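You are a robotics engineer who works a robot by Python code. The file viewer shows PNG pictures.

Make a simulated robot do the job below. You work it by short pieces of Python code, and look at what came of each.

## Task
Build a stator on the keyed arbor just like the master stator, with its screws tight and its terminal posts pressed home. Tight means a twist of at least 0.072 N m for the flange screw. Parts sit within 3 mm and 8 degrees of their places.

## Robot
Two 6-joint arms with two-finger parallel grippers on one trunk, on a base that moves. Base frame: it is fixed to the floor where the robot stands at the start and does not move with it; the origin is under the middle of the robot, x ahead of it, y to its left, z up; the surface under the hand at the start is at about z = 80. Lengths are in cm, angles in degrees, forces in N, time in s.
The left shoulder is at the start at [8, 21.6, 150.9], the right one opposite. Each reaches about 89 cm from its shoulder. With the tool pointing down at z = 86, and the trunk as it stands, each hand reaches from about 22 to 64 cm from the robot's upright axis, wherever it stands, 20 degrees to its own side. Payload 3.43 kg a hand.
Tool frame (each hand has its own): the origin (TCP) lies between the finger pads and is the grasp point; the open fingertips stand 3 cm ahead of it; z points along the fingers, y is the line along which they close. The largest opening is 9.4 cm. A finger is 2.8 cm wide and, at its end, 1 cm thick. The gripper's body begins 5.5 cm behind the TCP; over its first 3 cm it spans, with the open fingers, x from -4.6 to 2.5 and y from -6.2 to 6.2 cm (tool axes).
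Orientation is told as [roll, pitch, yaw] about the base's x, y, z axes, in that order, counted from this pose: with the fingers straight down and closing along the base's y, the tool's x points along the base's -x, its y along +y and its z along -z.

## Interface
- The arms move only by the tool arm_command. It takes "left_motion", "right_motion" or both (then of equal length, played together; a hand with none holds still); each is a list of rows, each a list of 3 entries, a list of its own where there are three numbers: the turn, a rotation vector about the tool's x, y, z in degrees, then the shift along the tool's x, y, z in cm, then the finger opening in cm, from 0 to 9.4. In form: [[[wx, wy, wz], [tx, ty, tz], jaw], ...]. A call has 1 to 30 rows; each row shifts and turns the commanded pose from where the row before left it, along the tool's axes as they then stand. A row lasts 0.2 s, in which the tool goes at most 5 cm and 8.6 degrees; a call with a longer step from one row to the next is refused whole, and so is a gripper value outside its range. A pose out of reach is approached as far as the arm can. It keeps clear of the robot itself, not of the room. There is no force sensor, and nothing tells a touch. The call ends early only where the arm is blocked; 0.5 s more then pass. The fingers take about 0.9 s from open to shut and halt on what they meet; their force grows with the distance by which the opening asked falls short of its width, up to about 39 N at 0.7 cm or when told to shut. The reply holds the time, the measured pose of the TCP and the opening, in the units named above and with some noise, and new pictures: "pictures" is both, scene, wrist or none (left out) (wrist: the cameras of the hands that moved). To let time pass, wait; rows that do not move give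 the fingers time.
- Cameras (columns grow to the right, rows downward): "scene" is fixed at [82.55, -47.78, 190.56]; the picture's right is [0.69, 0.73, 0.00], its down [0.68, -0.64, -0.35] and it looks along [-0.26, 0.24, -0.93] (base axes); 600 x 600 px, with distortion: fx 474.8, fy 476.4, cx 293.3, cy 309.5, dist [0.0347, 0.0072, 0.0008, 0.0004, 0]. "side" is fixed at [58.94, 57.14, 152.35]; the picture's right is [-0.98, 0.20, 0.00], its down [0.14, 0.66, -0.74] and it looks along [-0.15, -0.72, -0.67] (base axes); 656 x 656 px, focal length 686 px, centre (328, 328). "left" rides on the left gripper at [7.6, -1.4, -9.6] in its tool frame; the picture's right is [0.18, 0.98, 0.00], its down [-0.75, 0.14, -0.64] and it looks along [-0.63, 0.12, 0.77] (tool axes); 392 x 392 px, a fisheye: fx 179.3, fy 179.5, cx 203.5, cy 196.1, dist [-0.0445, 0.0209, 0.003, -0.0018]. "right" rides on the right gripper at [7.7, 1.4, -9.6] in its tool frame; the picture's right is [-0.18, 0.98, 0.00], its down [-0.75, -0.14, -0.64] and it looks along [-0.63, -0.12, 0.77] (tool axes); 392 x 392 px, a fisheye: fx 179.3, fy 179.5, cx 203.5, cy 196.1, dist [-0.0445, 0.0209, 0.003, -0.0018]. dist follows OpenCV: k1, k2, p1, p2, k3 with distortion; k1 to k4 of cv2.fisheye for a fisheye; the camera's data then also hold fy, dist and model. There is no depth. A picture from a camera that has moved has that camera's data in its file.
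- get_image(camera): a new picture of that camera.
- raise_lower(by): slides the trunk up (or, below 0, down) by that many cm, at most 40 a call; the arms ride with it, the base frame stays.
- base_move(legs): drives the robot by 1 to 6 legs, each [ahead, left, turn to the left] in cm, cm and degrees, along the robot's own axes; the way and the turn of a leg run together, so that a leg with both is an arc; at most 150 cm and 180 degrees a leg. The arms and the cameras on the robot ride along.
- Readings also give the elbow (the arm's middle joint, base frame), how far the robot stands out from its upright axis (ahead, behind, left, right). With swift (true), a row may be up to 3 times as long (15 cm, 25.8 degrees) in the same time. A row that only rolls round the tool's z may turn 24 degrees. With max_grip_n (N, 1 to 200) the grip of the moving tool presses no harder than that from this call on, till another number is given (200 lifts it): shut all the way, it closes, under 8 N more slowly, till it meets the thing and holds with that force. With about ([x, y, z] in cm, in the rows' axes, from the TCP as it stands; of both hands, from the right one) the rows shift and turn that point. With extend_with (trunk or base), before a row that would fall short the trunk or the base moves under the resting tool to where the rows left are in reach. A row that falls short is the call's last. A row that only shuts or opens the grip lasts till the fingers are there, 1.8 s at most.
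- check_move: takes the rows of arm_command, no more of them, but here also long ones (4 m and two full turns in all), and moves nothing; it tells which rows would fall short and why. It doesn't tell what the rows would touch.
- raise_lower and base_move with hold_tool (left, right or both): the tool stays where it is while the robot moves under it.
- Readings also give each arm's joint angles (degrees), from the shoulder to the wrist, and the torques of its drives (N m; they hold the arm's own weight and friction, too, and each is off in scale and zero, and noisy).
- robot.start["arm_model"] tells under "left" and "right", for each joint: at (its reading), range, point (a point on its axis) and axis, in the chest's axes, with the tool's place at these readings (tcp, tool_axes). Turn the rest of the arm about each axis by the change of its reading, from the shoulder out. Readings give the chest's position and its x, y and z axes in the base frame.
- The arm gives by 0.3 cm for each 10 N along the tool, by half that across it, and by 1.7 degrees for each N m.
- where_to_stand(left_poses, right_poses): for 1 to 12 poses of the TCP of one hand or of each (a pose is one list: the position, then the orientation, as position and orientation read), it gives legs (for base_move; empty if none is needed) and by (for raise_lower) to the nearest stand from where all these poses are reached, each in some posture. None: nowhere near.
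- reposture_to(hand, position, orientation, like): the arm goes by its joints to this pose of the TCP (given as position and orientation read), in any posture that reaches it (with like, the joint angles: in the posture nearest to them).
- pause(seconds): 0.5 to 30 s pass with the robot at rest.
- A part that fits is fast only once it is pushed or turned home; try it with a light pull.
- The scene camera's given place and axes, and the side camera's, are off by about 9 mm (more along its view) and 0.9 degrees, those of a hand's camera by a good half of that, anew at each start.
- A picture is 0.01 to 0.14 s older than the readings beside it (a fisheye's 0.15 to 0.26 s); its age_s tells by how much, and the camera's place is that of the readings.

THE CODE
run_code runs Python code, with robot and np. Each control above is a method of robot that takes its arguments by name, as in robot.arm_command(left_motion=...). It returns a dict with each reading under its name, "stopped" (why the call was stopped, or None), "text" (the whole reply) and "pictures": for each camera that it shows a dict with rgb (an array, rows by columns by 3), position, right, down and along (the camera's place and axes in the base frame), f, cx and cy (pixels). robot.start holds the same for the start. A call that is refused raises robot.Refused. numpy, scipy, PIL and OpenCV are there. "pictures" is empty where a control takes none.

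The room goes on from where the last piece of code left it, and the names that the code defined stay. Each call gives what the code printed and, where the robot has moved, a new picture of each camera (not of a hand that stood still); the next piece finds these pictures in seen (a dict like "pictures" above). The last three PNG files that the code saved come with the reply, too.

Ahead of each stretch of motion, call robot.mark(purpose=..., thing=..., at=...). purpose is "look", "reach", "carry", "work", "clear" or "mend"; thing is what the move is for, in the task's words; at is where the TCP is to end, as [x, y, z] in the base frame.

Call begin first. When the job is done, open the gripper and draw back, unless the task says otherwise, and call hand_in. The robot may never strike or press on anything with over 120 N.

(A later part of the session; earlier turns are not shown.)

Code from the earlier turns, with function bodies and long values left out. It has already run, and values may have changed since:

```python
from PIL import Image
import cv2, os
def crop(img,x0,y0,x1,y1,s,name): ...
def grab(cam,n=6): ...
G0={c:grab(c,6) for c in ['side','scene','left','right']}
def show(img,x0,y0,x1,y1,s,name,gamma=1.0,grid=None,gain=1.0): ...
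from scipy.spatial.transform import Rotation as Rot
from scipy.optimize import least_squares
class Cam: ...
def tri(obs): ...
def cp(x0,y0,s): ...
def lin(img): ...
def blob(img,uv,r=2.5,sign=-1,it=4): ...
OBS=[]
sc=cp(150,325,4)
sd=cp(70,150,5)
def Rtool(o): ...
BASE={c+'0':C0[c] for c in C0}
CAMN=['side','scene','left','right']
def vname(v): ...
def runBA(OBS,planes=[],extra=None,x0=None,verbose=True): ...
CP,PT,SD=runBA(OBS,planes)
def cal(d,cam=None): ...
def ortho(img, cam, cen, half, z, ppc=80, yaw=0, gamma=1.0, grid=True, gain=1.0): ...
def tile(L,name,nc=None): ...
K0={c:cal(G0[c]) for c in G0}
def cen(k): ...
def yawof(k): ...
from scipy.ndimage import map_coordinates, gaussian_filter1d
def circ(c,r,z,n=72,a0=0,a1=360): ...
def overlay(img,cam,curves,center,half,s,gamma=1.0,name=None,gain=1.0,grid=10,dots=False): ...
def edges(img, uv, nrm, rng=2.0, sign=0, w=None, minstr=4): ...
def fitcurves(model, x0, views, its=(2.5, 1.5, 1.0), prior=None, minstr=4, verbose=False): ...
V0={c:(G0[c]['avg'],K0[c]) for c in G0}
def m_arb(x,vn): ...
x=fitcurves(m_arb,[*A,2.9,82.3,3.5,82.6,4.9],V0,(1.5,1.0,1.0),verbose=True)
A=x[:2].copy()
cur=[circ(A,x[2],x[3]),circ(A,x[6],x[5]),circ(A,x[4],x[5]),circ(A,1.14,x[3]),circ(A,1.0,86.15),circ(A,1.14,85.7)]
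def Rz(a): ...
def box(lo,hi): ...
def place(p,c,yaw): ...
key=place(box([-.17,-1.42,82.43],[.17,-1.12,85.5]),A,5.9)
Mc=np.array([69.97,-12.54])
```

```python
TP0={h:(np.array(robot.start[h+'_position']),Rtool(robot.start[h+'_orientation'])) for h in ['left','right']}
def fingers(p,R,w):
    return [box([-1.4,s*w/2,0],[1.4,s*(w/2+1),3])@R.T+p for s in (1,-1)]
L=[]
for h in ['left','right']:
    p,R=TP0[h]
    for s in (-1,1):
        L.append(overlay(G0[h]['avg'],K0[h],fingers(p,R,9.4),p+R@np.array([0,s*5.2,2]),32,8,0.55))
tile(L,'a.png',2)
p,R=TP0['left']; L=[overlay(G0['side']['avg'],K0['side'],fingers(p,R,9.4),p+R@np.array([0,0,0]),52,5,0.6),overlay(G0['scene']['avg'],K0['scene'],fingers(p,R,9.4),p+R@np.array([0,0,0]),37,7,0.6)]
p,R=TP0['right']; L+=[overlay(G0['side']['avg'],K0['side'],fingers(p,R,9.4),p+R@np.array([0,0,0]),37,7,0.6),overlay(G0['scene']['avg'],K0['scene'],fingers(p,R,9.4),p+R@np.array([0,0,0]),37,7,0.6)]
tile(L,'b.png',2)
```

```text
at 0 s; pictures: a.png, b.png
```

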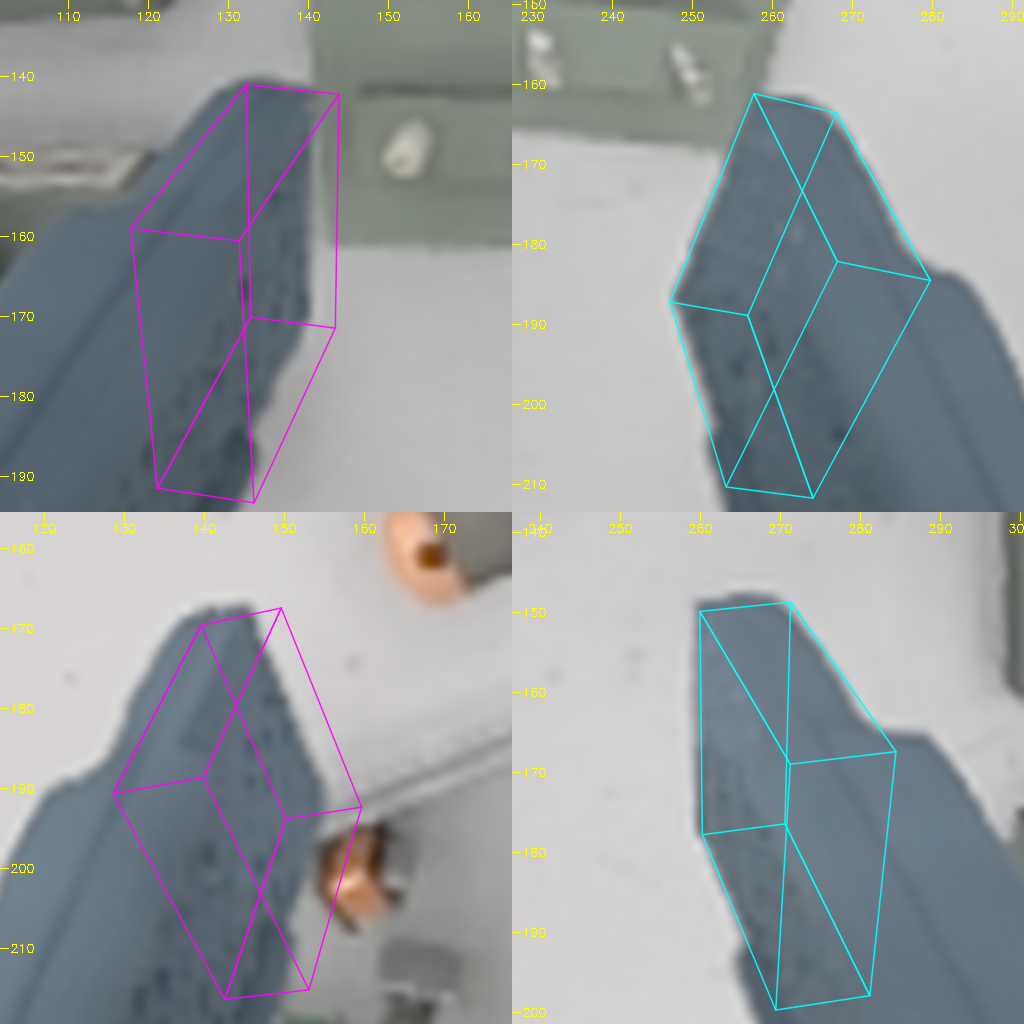

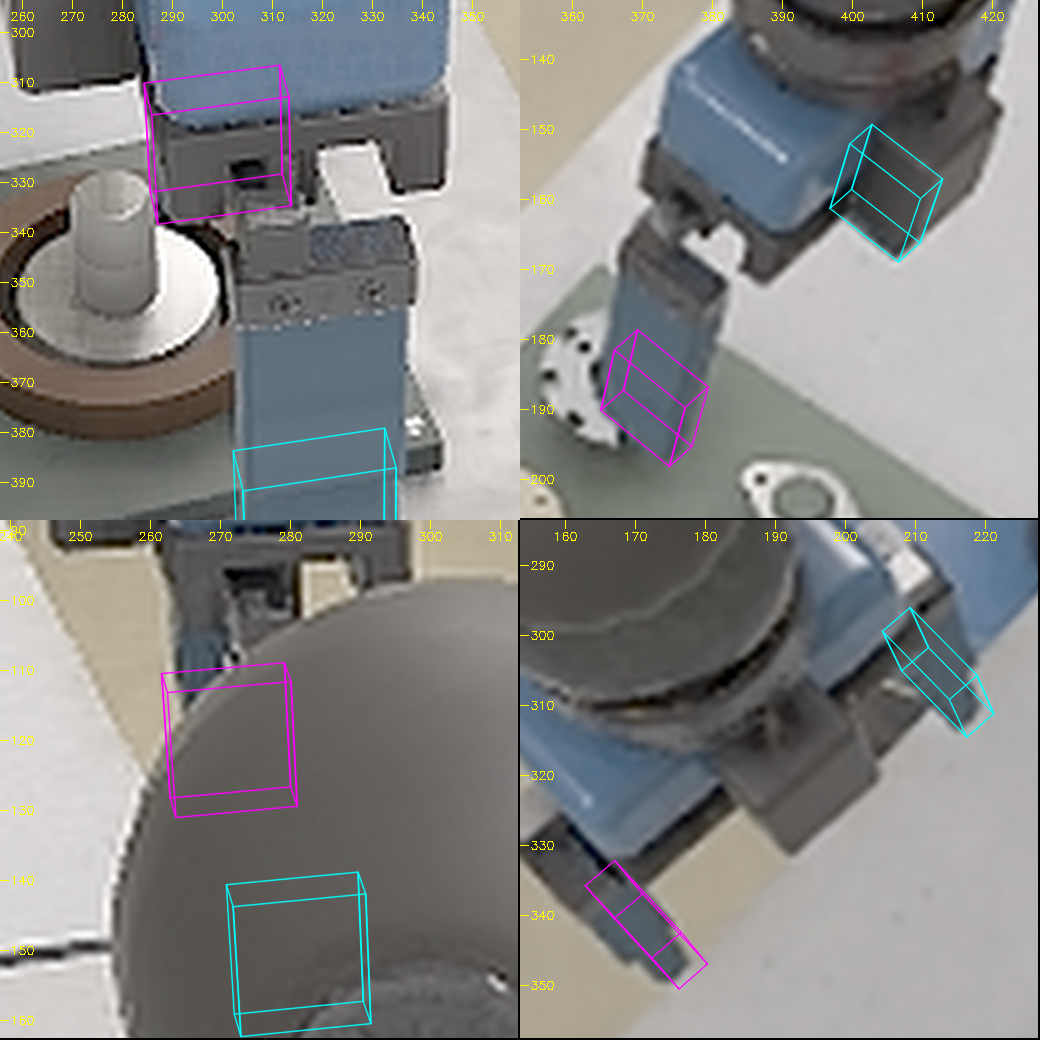

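```python
pol_sc={'o1':sc(262,525),'g1':sc(445,534),'k':sc(328,603),'o2':sc(413,663),'g2':sc(289,714),'o3':sc(161,717),'o4':sc(228,808),'o5':sc(129,872)}
pol_sd={'o1':sd(517,290),'g1':sd(322,411),'k':sd(362,308),'o2':sd(220,337),'g2':sd(301,243),'o3':sd(423,167),'o4':sd(270,177),'o5':sd(310,104)}
POL={}
for k in pol_sc:
    POL[k],e=tri([(K0['scene'],pol_sc[k]),(K0['side'],pol_sd[k])]); print(k,POL[k],e)
print('tray',[K0['scene'].onz(sc(*p),81.2) for p in [(320,395),(542,535),(265,1025),(32,855)]])
print('edge',[K0['scene'].onz(np.array(p,float),80.1) for p in [(62,473),(230,292),(420,104)]])
AM=robot.start['arm_model']
def fk(h,q):
    m=AM[h]; R=np.eye(3); t=np.zeros(3); pts=[]
    for j in range(7):
        a=np.array(m['axis'][j]); p=np.array(m['point'][j]); pts.append(R@p+t)
        if not a.any(): continue
        Rj=Rot.from_rotvec(a/np.linalg.norm(a)*np.radians(q[j]-m['at'][j])).as_matrix()
        t=t+R@(p-Rj@p); R=R@Rj
    return R@np.array(m['tcp'])+t, R@np.array(m['tool_axes']).T, np.array(pts)
def ik(h,p,R,chest,q0=None,hd=0):
    m=AM[h]; J=[0,1,3,4,5,6]; q=np.array(m['at'] if q0 is None else q0,float)
    lo=np.array(m['range'])[J,0]; hi=np.array(m['range'])[J,1]
    pc=Rz(-hd)@(np.array(p)-chest); Rc=Rz(-hd)@R
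    def f(x):
        q[J]=x; P_,R_,_=fk(h,q); return np.r_[P_-pc,20*Rot.from_matrix(R_@Rc.T).as_rotvec()]
    r=least_squares(f,np.clip(q[J],lo+1e-3,hi-1e-3),bounds=(lo,hi),x_scale=30); q[J]=r.x
    return q.copy(),np.linalg.norm(r.fun)
def Rd(yaw): return Rtool([0,0,yaw])
for dz in (0,-8,-12,-16,-20):
    ch=np.array([0,0,150.8+dz])
    print(dz,'L arbor',*ik('left',[51.6,-14.4,85.5],Rd(6),ch),'L lamC',*ik('left',[41.6,18.2,92],Rd(6),ch))
    rs=[r for r in np.arange(40,72,1.0) if ik('right',[8+r,-21.6,85],Rd(0),ch)[1]<0.05]; print('  reach',rs[0],rs[-1])
print(robot.check_move(left_motion=[[[0,0,0],[-0.3,-24.2,20.5],9.4]])['text'])
```

```text
o1 [ 65.185 -55.346  82.987] [-0.357 -0.271 -0.358  0.14 ]
g1 [ 72.245 -48.726  83.005] [-0.767 -0.526 -0.714  0.251]
k [ 70.692 -55.385  82.94 ] [ 0.196  0.139  0.194 -0.071]
o2 [ 75.813 -54.192  83.073] [-0.443 -0.294 -0.431  0.147]
g2 [ 73.076 -60.396  82.904] [-0.615 -0.428 -0.636  0.228]
o3 [ 68.528 -65.185  82.848] [-0.722 -0.536 -0.785  0.3  ]
o4 [ 74.242 -65.414  82.982] [-0.428 -0.297 -0.462  0.165]
o5 [ 72.864 -70.805  82.971] [-0.827 -0.589 -0.938  0.345]
tray [array([ 62.059, -48.686,  81.2  ]), array([ 75.971, -44.988,  81.2  ]), array([ 82.819, -70.58 ,  81.2  ]), array([ 68.844, -74.155,  81.2  ])]
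edge [array([ 44.337, -81.157,  80.1  ]), array([ 38.071, -27.513,  80.1  ]), array([32.758, 50.705, 80.1  ])]
0 L arbor [-39.506  44.811   0.     12.472   0.01  -52.254  45.501] 2.9768783044074416 L lamC [ -5.725  -2.863   0.     96.02    0.001 -93.167  11.725] 2.8168672437925356e-11
  reach 40.0 51.0
-8 L arbor [-39.505  42.272   0.     31.363   0.009 -73.646  45.503] 1.4722347736617877e-11 L lamC [  -5.725   -2.053    0.     109.557    0.001 -107.515   11.725] 9.476094738437305e-11
  reach 40.0 57.0
-12 L arbor [-39.505  38.058   0.     46.726   0.008 -84.794  45.504] 3.134752545269214e-13 L lamC [  -5.725   -0.455    0.     115.217    0.001 -114.772   11.726] 4.26438245210681e-08
  reach 40.0 59.0
-16 L arbor [-39.504  36.719   0.     56.359   0.008 -93.089  45.505] 4.392908827501988e-14 L lamC [  -5.726   -1.537    0.     121.671    0.    -115.      11.726] 2.1474777699509016
  reach 40.0 61.0
-20 L arbor [ -39.504   36.723    0.      63.525    0.009 -100.258   45.505] 6.3330543417718435e-12 L lamC [  -5.727   -2.358    0.     127.766   -0.    -115.      11.726] 4.312369528145578
  reach 40.0 63.0
left hand would fall short: row 1 (row 1: the arm is stretched; short by 4.9 cm and 0.0 degrees; the last pose is in reach with the trunk moved by -20.0 cm; with extend_with the robot looks for a place from which the rows are in reach)
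at 0 s; pictures: scene, side
```

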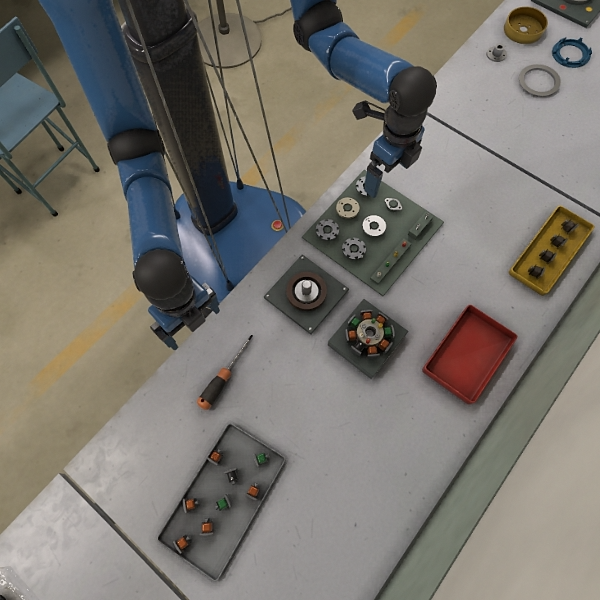

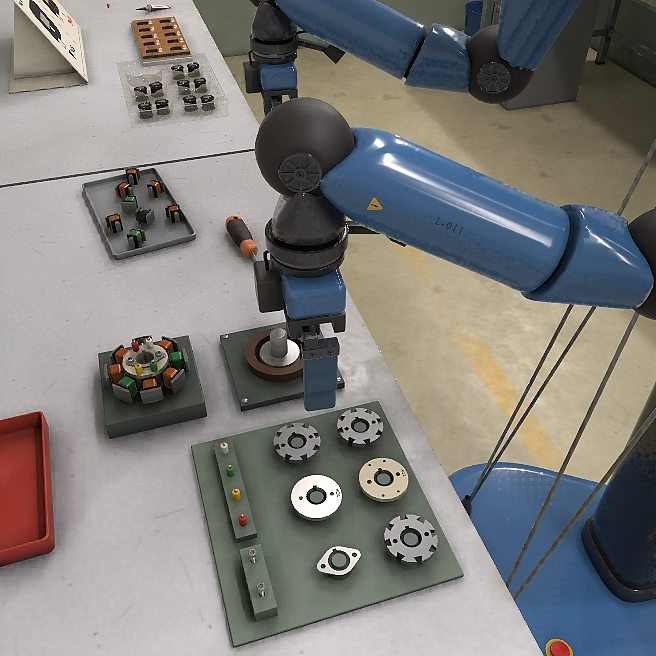

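```python
show(G0['scene']['avg'],100,0,340,330,3.2,'a.png',0.7,20)
show(G0['side']['avg'],420,100,656,656,1.9,'b.png',0.7,20)
print(tri([(K0['scene'],np.array([277,225.5])),(K0['side'],np.array([559,649.]))]))
print(robot.where_to_stand(left_poses=[[51.6,-14.4,86,0,0,6],[41.6,18.2,85,0,0,6],[57,21,86,0,0,6]],right_poses=[[51.6,-14.4,87,0,0,0],[72.9,-70.8,85,0,0,0],[75.8,-54.2,85,0,0,0]]))
```

```text
(array([ 8.28 , 13.967, 27.148]), array([-0.268, -0.275, -0.157,  0.081]))
{'stopped': None, 'text': 'legs: [[22.5, -22.5, 0.0], [0.0, 0.0, 15.0]]\nby: -10.0', 'legs': [[22.5, -22.5, 0.0], [0.0, 0.0, 15.0]], 'by': -10.0, 'pictures': {}}
at 0 s; pictures: scene, side, a.png, b.png
```

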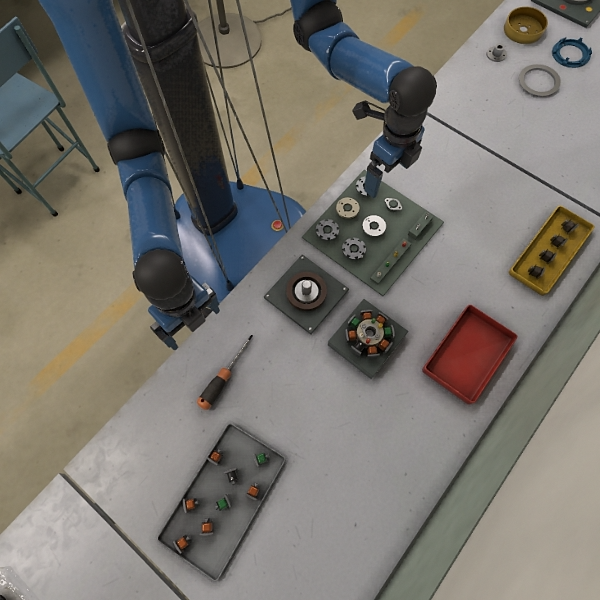

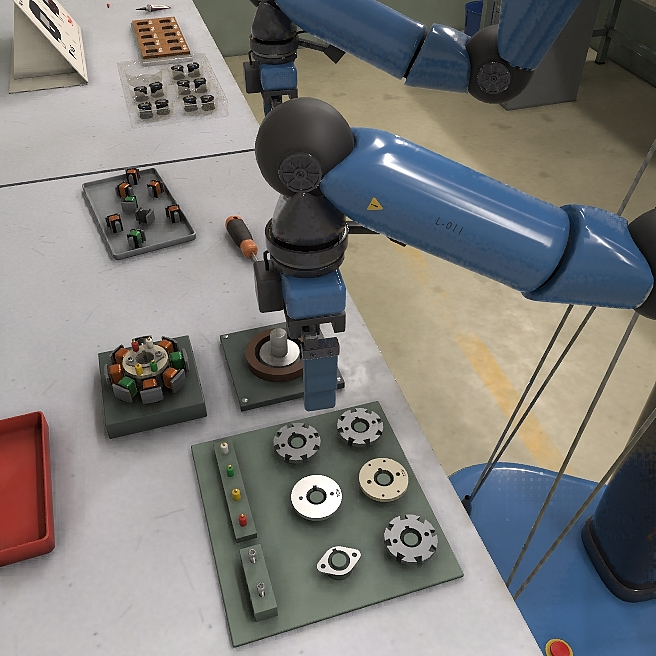

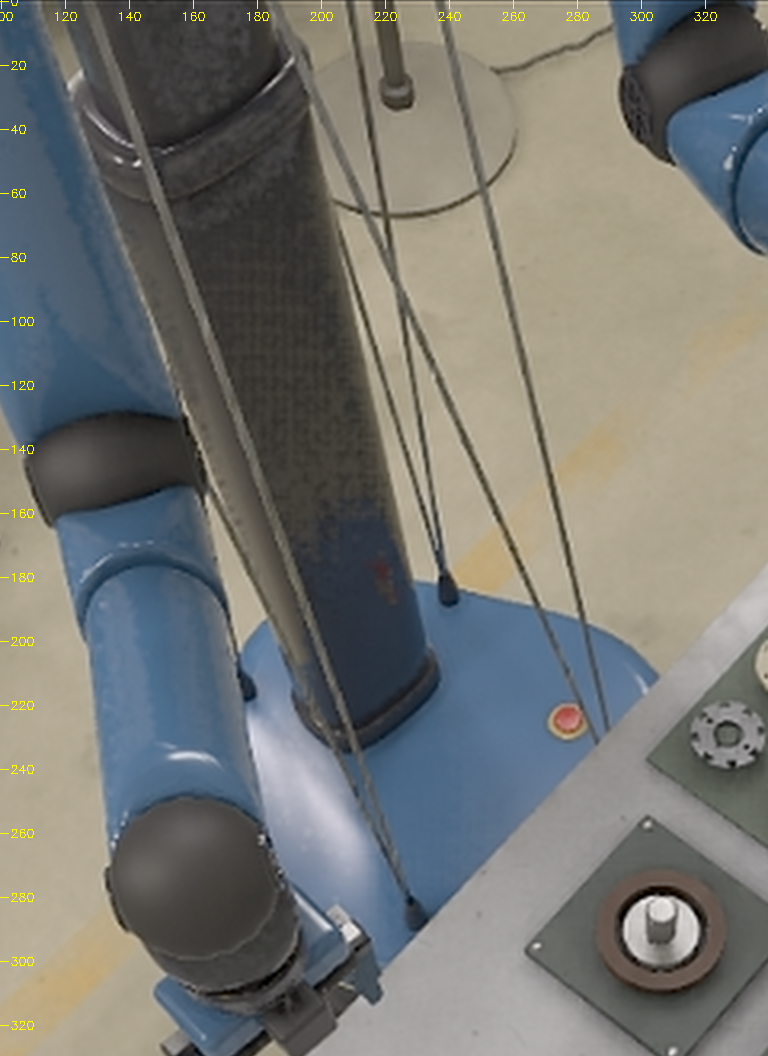

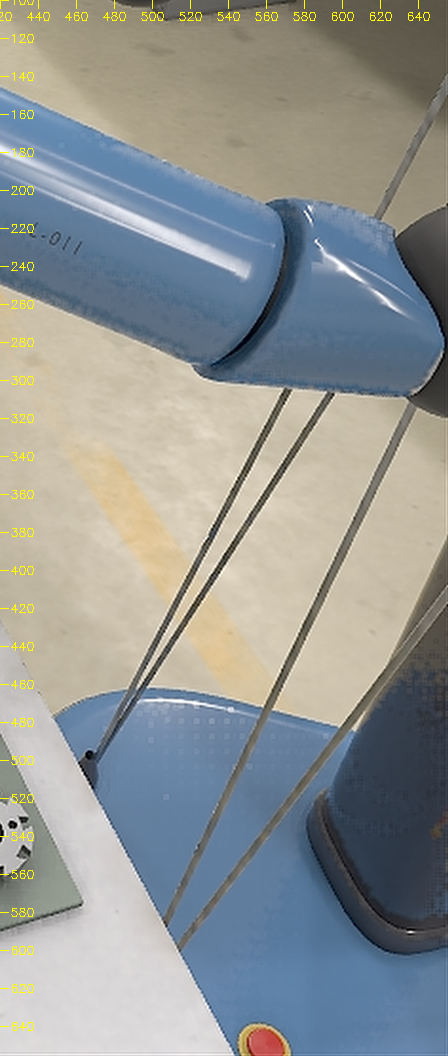

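```python
def chk(bx,by,hd,dz):
    ch=np.array([bx,by,150.8+dz]); out=[]
    for h,n,p in [('left','A',[43.4,1.3,91]),('left','arb',[51.6,-14.4,93]),('left','scr',[57.5,21.5,86.5]),('left','F',[50,19,84.7]),('right','o5',[72.9,-70.8,85]),('right','o2',[75.8,-54.2,85]),('right','arb',[51.6,-14.4,95]),('right','mid',[56,-35,95])]:
        q,e=ik(h,p,Rd(6),ch,hd=hd); out.append('%s %.0f/%.0f/%.0f%s'%(n,q[0],q[3],q[5],'' if e<0.02 else '!!'))
    print((bx,by,hd,dz),' | '.join(out))
for st in [(11,-29,10),(12,-30,12),(12,-32,12),(13,-30,8),(12,-31,6)]:
    for dz in (-5,-7,-9): chk(*st,dz)
```

```text
(11, -29, 10, -5) A 5/110/-100 | arb -22/100/-103 | scr 23/54/-82 | F 26/73/-86 | o5 34/23/-66 | o2 16/36/-72 | arb -40/88/-103 | mid -12/105/-107
(11, -29, 10, -7) A 5/113/-104 | arb -22/103/-107 | scr 23/60/-86 | F 26/77/-89 | o5 34/36/-74 | o2 16/44/-78 | arb -40/91/-107 | mid -12/108/-111
(11, -29, 10, -9) A 5/117/-108 | arb -22/106/-110 | scr 23/64/-90 | F 26/81/-93 | o5 34/44/-80 | o2 16/51/-83 | arb -40/93/-110 | mid -12/111/-114
(12, -30, 12, -5) A 5/110/-100 | arb -23/101/-103 | scr 22/53/-81 | F 25/72/-85 | o5 36/38/-73 | o2 17/45/-76 | arb -40/89/-104 | mid -12/108/-107
(12, -30, 12, -7) A 5/113/-104 | arb -23/104/-107 | scr 22/59/-86 | F 25/76/-89 | o5 36/46/-79 | o2 17/52/-81 | arb -40/92/-107 | mid -12/111/-111
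(12, -30, 12, -9) A 5/117/-108 | arb -23/107/-110 | scr 22/63/-90 | F 25/80/-93 | o5 36/52/-83 | o2 17/57/-86 | arb -40/95/-110 | mid -12/113/-115
(12, -32, 12, -5) A 9/109/-100 | arb -20/102/-103 | scr 24/49/-79 | F 27/68/-84 | o5 34/42/-75 | o2 15/46/-77 | arb -42/85/-102 | mid -15/106/-107
(12, -32, 12, -7) A 9/112/-104 | arb -20/105/-107 | scr 24/54/-84 | F 27/73/-88 | o5 34/50/-80 | o2 15/53/-81 | arb -42/88/-106 | mid -15/109/-111
(12, -32, 12, -9) A 9/116/-108 | arb -20/107/-111 | scr 24/59/-88 | F 27/77/-92 | o5 34/55/-85 | o2 15/58/-86 | arb -42/91/-109 | mid -15/112/-114
(13, -30, 8, -5) A 11/113/-100 | arb -20/105/-104 | scr 28/60/-84 | F 32/76/-86 | o5 31/38/-73 | o2 12/44/-76 | arb -44/87/-103 | mid -17/107/-107
(13, -30, 8, -7) A 11/117/-103 | arb -20/109/-107 | scr 28/65/-88 | F 32/80/-90 | o5 31/46/-79 | o2 12/51/-81 | arb -44/90/-106 | mid -17/109/-111
(13, -30, 8, -9) A 11/120/-107 | arb -20/111/-111 | scr 28/69/-92 | F 32/84/-94 | o5 31/52/-83 | o2 12/56/-85 | arb -44/93/-110 | mid -17/112/-114
(12, -31, 6, -5) A 15/113/-100 | arb -16/105/-104 | scr 31/57/-83 | F 35/74/-86 | o5 27/30/-69 | o2 9/34/-71 | arb -46/82/-101 | mid -20/103/-107
(12, -31, 6, -7) A 15/116/-104 | arb -16/109/-107 | scr 31/62/-87 | F 35/78/-90 | o5 27/40/-76 | o2 9/43/-78 | arb -46/85/-105 | mid -20/106/-110
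(12, -31, 6, -9) A 15/119/-107 | arb -16/111/-111 | scr 31/67/-91 | F 35/82/-93 | o5 27/47/-81 | o2 9/50/-82 | arb -46/88/-108 | mid -20/108/-114
at 0 s; pictures: none, as the robot has not moved
```

```python
def brief(r):
    print('t',r.get('time'),'stopped',r.get('stopped'))
    for h in ['left','right']:
        if h+'_position' in r: print(h,r[h+'_position'],r[h+'_orientation'],'w',r[h+'_width'],'q',r[h+'_joint angles'],'tq',r[h+'_joint torques'])
    print('base',r.get('robot x, y, heading'),'chest',r.get('chest position'))
robot.mark(purpose='reach',thing='stator parts and keyed arbor',at=[60,-9.7,101])
r=robot.base_move(legs=[[9.3,-31,12]]); print(r['text'])
if r['stopped'] is None:
    r=robot.raise_lower(by=-5); print(r['text'])
LAST=r
```

```text
time: 2.4
left_position: [60.49, -9.16, 106.05]
left_orientation: [-0.1, 0.1, 12.0]
left_width: 9.4
left_joint angles: [-15.1, 17.3, 0.0, 96.2, 0.0, -113.5, 15.1]
left_joint torques: [0.03, 12.87, 0.75, 8.01, 0.03, 0.17, 0.03]
left_elbow: [29.94, -7.78, 117.33]
right_position: [66.76, -59.95, 104.11]
right_orientation: [0.0, 0.0, 12.0]
right_width: 9.4
right_joint angles: [26.7, 14.3, 0.0, 96.7, 0.0, -111.0, -26.7]
right_joint torques: [-0.3, 14.05, -0.05, 7.02, -0.45, 0.12, 0.3]
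right_elbow: [36.93, -52.1, 116.68]
trunk travel left (down, up): [-84.0, 0.0]
robot x, y, heading: [12.28, -30.07, 12.0]
stands out: [56.1, 38.6, 36.9, 47.1]
chest position: [12.22, -29.43, 150.86]
chest axes: [[0.9781, 0.2082, 0.0006], [-0.2082, 0.9781, -0.0024], [-0.0011, 0.0022, 1.0]]
time: 3.6
left_position: [60.71, -9.22, 101.07]
left_orientation: [0.0, 0.1, 12.0]
left_width: 9.4
left_joint angles: [-15.1, 17.4, 0.0, 96.3, 0.0, -113.7, 15.1]
left_joint torques: [0.25, 12.65, 0.61, 7.46, -0.08, 0.17, 0.03]
left_elbow: [30.21, -7.67, 112.29]
right_position: [66.82, -60.05, 99.13]
right_orientation: [0.1, 0.0, 12.0]
right_width: 9.4
right_joint angles: [26.6, 14.3, 0.0, 96.8, 0.0, -111.1, -26.6]
right_joint torques: [-0.26, 13.9, -0.03, 6.36, -0.35, 0.09, 0.26]
right_elbow: [37.1, -52.2, 111.44]
trunk travel left (down, up): [-79.0, 5.0]
robot x, y, heading: [12.31, -30.11, 12.0]
stands out: [56.1, 38.6, 36.9, 47.3]
chest position: [12.43, -29.77, 145.83]
chest axes: [[0.9782, 0.2078, 0.0001], [-0.2078, 0.9782, -0.0002], [-0.0001, 0.0002, 1.0]]
at 4 s; pictures: scene, right, left, side
```

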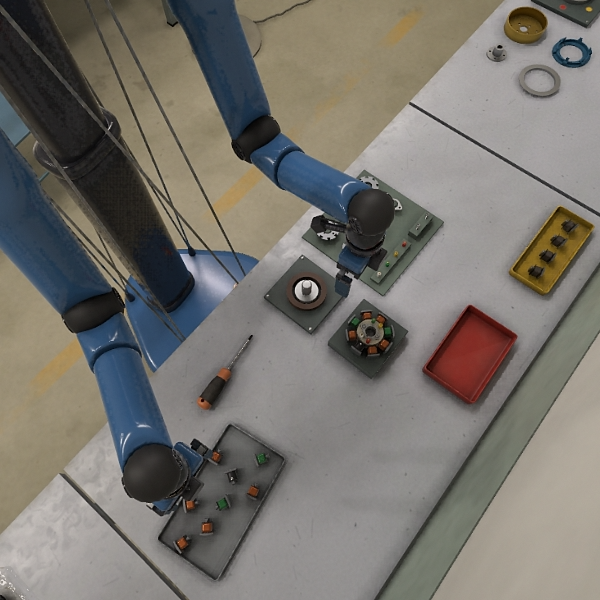

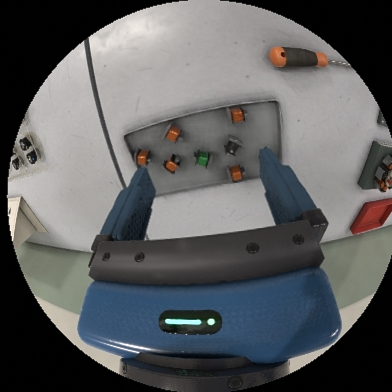

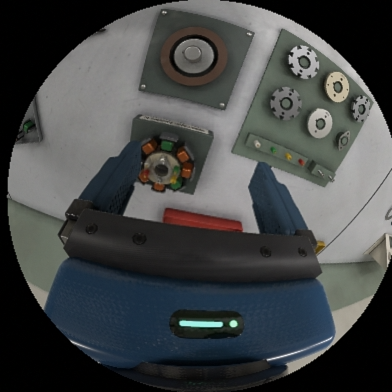

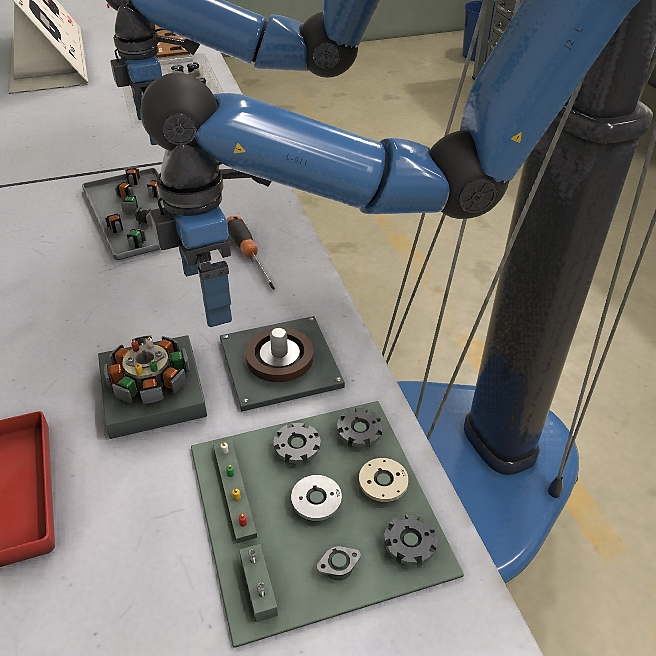

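```python
def grab(cam,n=4):
    L=[robot.get_image(camera=cam)['pictures'][cam] for i in range(n)]
    d=dict(L[-1]); st=np.array([l['rgb'] for l in L]).astype(np.float32)
    d['avg']=st.mean(0); d['cam']=cam
    sp=np.ptp([l['position'] for l in L],axis=0).max()
    if sp>0.02: print('camera moved',cam,sp)
    return d
G1={c:grab(c,6 if c in('left','right') else 3) for c in CAMN}
for h in ['left','right']:
    c=Cam(G1[h]); p=np.array(LAST[h+'_position']); R=Rtool(LAST[h+'_orientation'])
    print(h,c.pos,R.T@(c.pos-p),(R.T@c.R).T.round(4).tolist())
    ch=np.array(LAST['chest position']); Rc=np.array(LAST['chest axes']).T
    P_,R_,_=fk(h,LAST[h+'_joint angles']); print(' fk',Rc@P_+ch,p)
show(G1['left']['avg'],130,5,260,125,8,'a.png',0.8,10)
show(G1['left']['avg'],125,110,220,205,11,'b.png',0.7,10)
show(G1['right']['avg'],115,90,290,200,6,'c.png',0.8,10);
```

```text
left [ 53.47 -12.32 110.75] [ 7.743 -1.527 -9.667] [[0.1848, 0.9828, -0.0005], [-0.7528, 0.1413, -0.6429], [-0.6317, 0.1192, 0.766]]
 fk [ 60.621  -9.456 101.262] [ 60.71  -9.22 101.07]
right [ 59.13 -60.25 108.78] [ 7.564  1.42  -9.648] [[-0.1838, 0.983, 0.0004], [-0.7543, -0.1408, -0.6412], [-0.6302, -0.1182, 0.7674]]
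 fk [ 66.813 -60.177  99.152] [ 66.82 -60.05  99.13]
at 4 s; pictures: a.png, b.png, c.png
```

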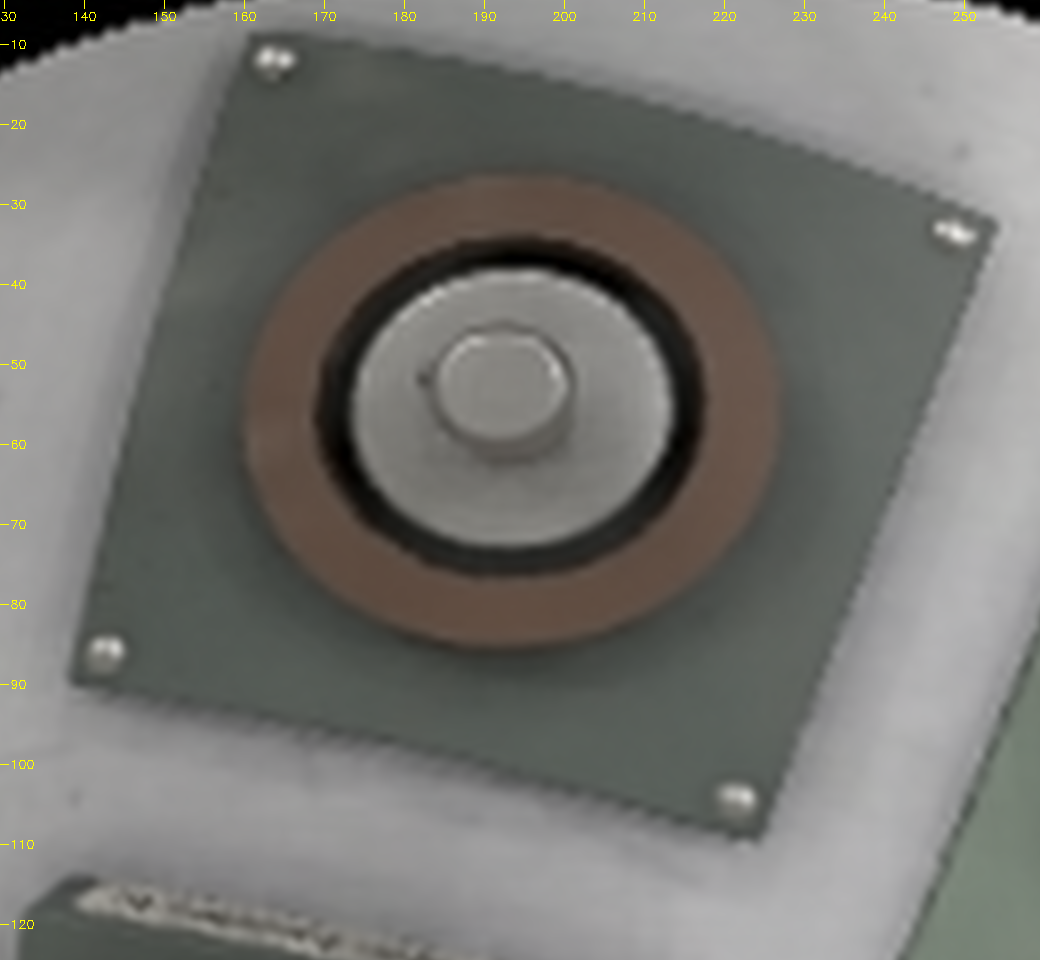

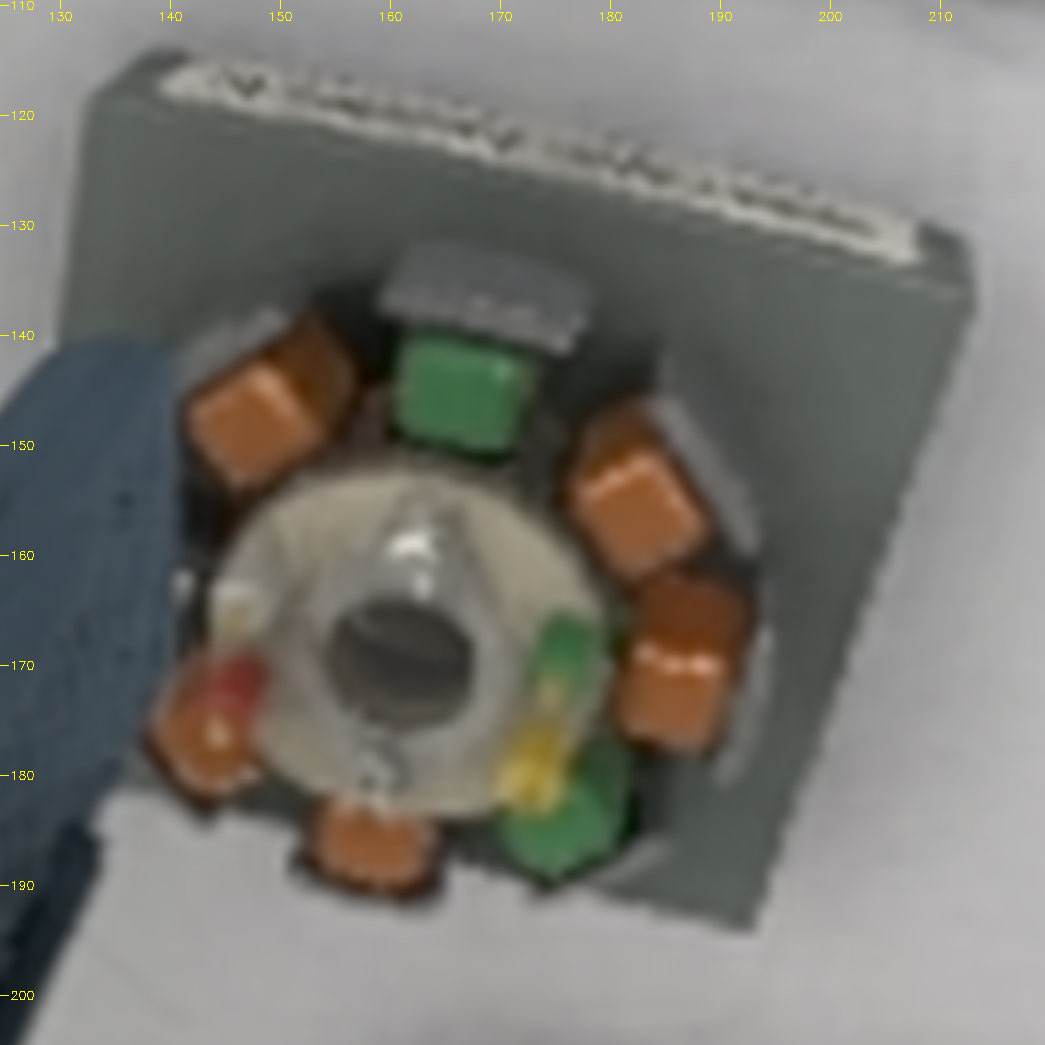

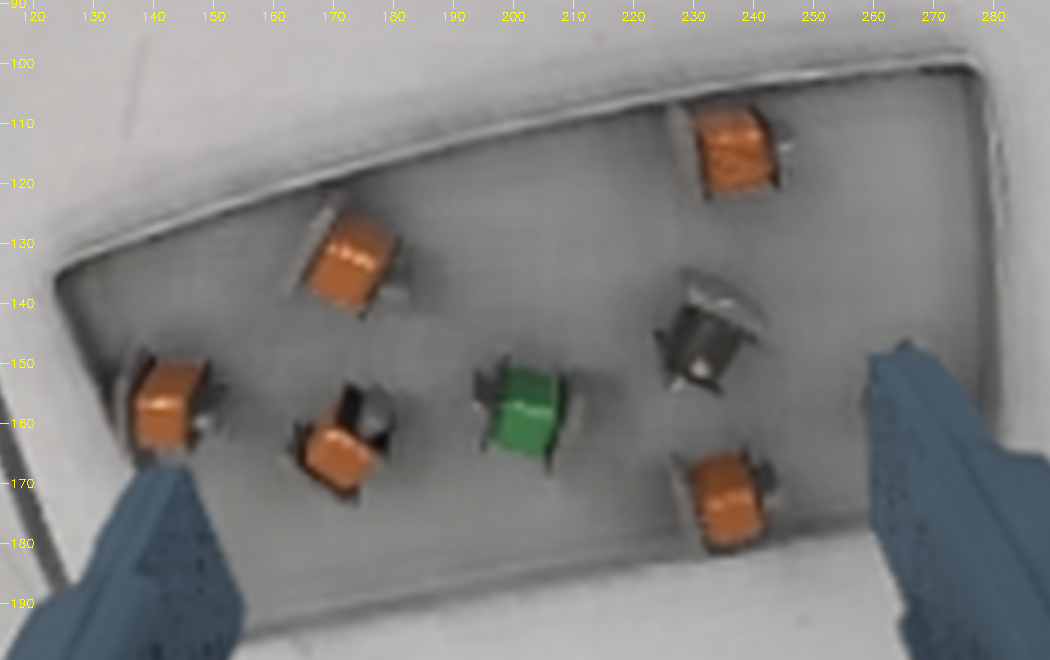

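```python
def mount(h):
    s=-1 if h=='left' else 1
    p=np.array([7.65,s*1.434,-9.6]); a=np.arctan2(p[1],p[0]); t=np.radians(40)
    hz=-np.array([np.cos(a),np.sin(a),0]); along=hz*np.sin(t)+np.array([0,0,np.cos(t)]); down=hz*np.cos(t)-np.array([0,0,np.sin(t)])
    return p,np.array([np.cross(down,along),down,along]).T
def toolpose(d,h=None):
    h=h or d['cam']; c=Cam(d); mp,mR=mount(h); R=c.R@mR.T; return c.pos-R@mp,R
def rpy(R): return Rot.from_matrix(R@np.diag([-1.,1,-1])).as_euler('xyz',degrees=True)
for G in (G0,G1):
    for h in ['left','right']:
        p,R=toolpose(G[h]); print(h,p,rpy(R))
IMG={c+'0':G0[c] for c in G0}
def addview(name,d):
    BASE[name]=Cam(d); IMG[name]=d
def addholes(name,keys,r=2.0,maxd=1.5):
    d=IMG[name]; c=cal(d)
    for k in keys:
        uv=c.proj(PT[k]); sc_=np.linalg.norm(c.proj(PT[k]+[0.25,0,0])-uv)/2+np.linalg.norm(c.proj(PT[k]+[0,0.25,0])-uv)/2
        rr_=sc_*(0.65 if k[1] in '1234' else 1)+1.0
        u=blob(d['avg'],uv,rr_,it=6)
        ok=np.linalg.norm(u-uv)<maxd; print(k,(u-uv).round(2),ok,end='; ')
        if ok: OBS.append((name,k,u,0.2))
    print()
def addcircle(name,key,c3,r,a0=-180,a1=180,sig=0.12,its=(2,1.2,1),sign=0):
    d=IMG[name]; cam=cal(d); az=np.degrees(np.arctan2(cam.pos[1]-c3[1],cam.pos[0]-c3[0]))
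    x=fitcurves(lambda x,vn:[(circ(x[:2],x[2],c3[2],60,az+a0,az+a1),sign,None)],[c3[0],c3[1],r],{name:(d['avg'],cam)},its)
    print(name,key,x); OBS.append((name,key,cam.proj([x[0],x[1],c3[2]]),sig))
addview('left1',G1['left']); addview('right1',G1['right']); addview('side1',G1['side'])
addholes('left1',['An','Af','Bn','Bf','Tn','Tf','Pn','Pf','Cn','Cf'])
addcircle('left1','sh',[*A,82.43],2.9); addcircle('left1','ring',[*A,82.75],4.9)
for v in ['left0','right0','scene0','side1']:
    addcircle(v,'sh',[*A,82.43],2.9,-140,140); addcircle(v,'ring',[*A,82.75],4.9,-150,150)
K1={c:cal(G1[c]) for c in G1}
print([ (k,K1['left'].proj(PT[k])) for k in ['a1','a2','a3','a4','atop','m1','m4','k1','k2']])
tile([show(G1['left']['avg'],225,20,375,200,4,None,0.8,10),show(G1['right']['avg'],255,30,365,85,4,None,0.8,10)],'a.png')
show(G1['side']['avg'],195,205,355,415,5,'b.png',0.8,10);
```

```text
left [ 51.442   9.801 106.129] [-0.018 -0.069  0.003]
right [ 47.025 -40.971 103.992] [0.    0.213 0.02 ]
left [ 60.636  -9.321 101.137] [ 0.028  0.099 12.035]
right [ 66.888 -60.047  99.162] [ 0.098  0.12  12.024]
An [ 0.94 -0.44] True; Af [ 0.94 -0.49] True; Bn [ 1.06 -0.48] True; Bf [ 1.01 -0.57] True; Tn [ 0.81 -0.38] True; Tf [ 1.   -0.37] True; Pn [ 0.9  -0.49] True; Pf [ 0.85 -0.59] True; Cn [ 0.76 -0.32] True; Cf [ 0.66 -0.29] True; 
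left1 sh [ 51.376 -14.314   2.905]
left1 ring [ 51.411 -14.305   4.873]
left0 sh [ 51.569 -14.439   2.95 ]
left0 ring [ 51.566 -14.44    4.914]
right0 sh [ 51.623 -14.379   2.95 ]
right0 ring [ 51.666 -14.369   4.925]
scene0 sh [ 51.626 -14.406   2.874]
scene0 ring [ 51.638 -14.42    4.887]
side1 sh [ 51.564 -14.368   2.878]
side1 ring [ 51.591 -14.352   4.886]
[('a1', array([162.899,  12.66 ])), ('a2', array([247.872,  34.274])), ('a3', array([220.58 , 105.388])), ('a4', array([141.674,  87.13 ])), ('atop', array([190.866,  53.73 ])), ('m1', array([280.971,  28.304])), ('m4', array([230.141, 152.806])), ('k1', array([211.896, 137.525])), ('k2', array([131.641, 118.987]))]
at 4 s; pictures: a.png, b.png
```

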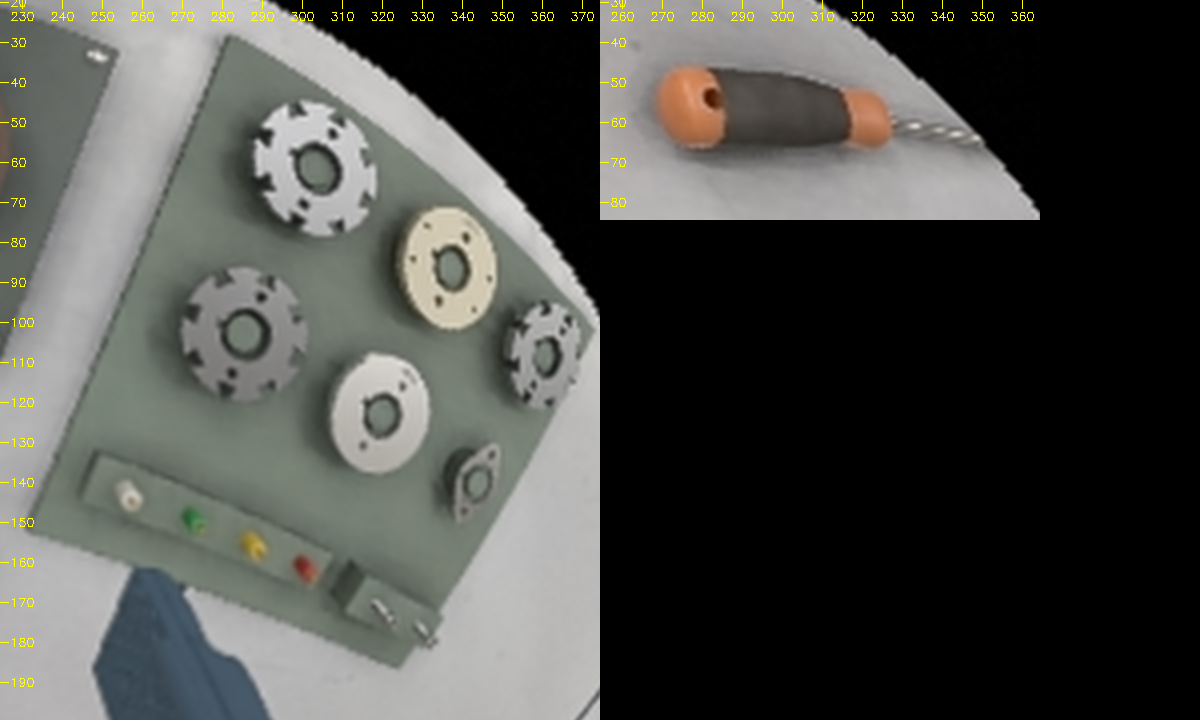

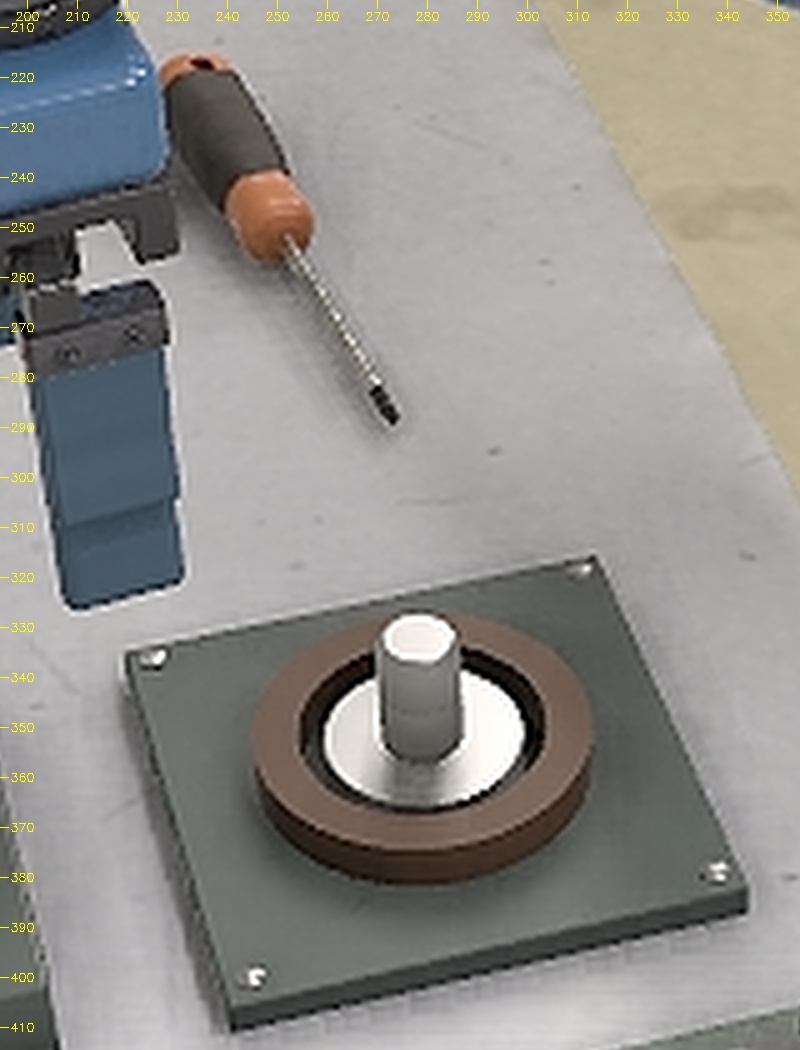

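```python
RS=[]
for i in range(4):
    r=robot.pause(seconds=0.5); d=robot.get_image(camera='left')['pictures']['left']; d['cam']='left'
    p,R=toolpose(d); RS.append((r,d))
    print(r['time'],r['left_position'],r['left_orientation'],'| cam',p,rpy(R),'|',r['left_joint angles'],r['left_joint torques'],r['chest position'],r['left_width'])
    print('    blob',blob(d['rgb'].astype(float),K1['left'].proj(PT['Bn'])+[1,-.5],2.2),blob(d['rgb'].astype(float),K1['left'].proj(PT['Tn'])+[1,-.5],2.2))
```

```text
4.1 [60.78, -9.37, 101.02] [0.0, 0.2, 12.0] | cam [ 60.676  -9.358 101.082] [ 0.059  0.148 12.036] | [-15.1, 17.3, 0.0, 96.3, 0.0, -113.6, 15.1] [0.15, 12.96, 0.84, 7.55, -0.09, 0.04, 0.02] [12.5, -29.74, 145.8] 9.4
    blob [289.195  93.974] [340.628  78.922]
4.6 [60.77, -9.36, 101.02] [0.0, 0.2, 12.0] | cam [ 60.668  -9.338 101.083] [ 0.055  0.14  12.038] | [-15.1, 17.3, 0.0, 96.3, 0.0, -113.6, 15.1] [-0.05, 13.1, 0.88, 7.6, -0.08, 0.06, 0.05] [12.48, -29.73, 145.8] 9.4
    blob [289.075  94.035] [340.541  79.033]
5.1 [60.75, -9.35, 101.03] [0.0, 0.1, 12.0] | cam [ 60.65   -9.329 101.084] [ 0.044  0.13  12.038] | [-15.1, 17.3, 0.0, 96.3, 0.0, -113.6, 15.1] [0.11, 13.05, 0.89, 7.73, -0.08, 0.1, 0.03] [12.46, -29.71, 145.8] 9.4
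    blob [289.166  94.01 ] [340.625  78.933]
5.6 [60.75, -9.35, 101.03] [0.0, 0.1, 12.0] | cam [ 60.65   -9.329 101.084] [ 0.046  0.13  12.036] | [-15.1, 17.3, 0.0, 96.3, 0.0, -113.6, 15.1] [0.0, 12.68, 0.77, 7.66, -0.09, 0.08, 0.02] [12.46, -29.71, 145.8] 9.4
    blob [289.211  94.001] [340.638  78.941]
at 6 s; pictures: scene, side
```

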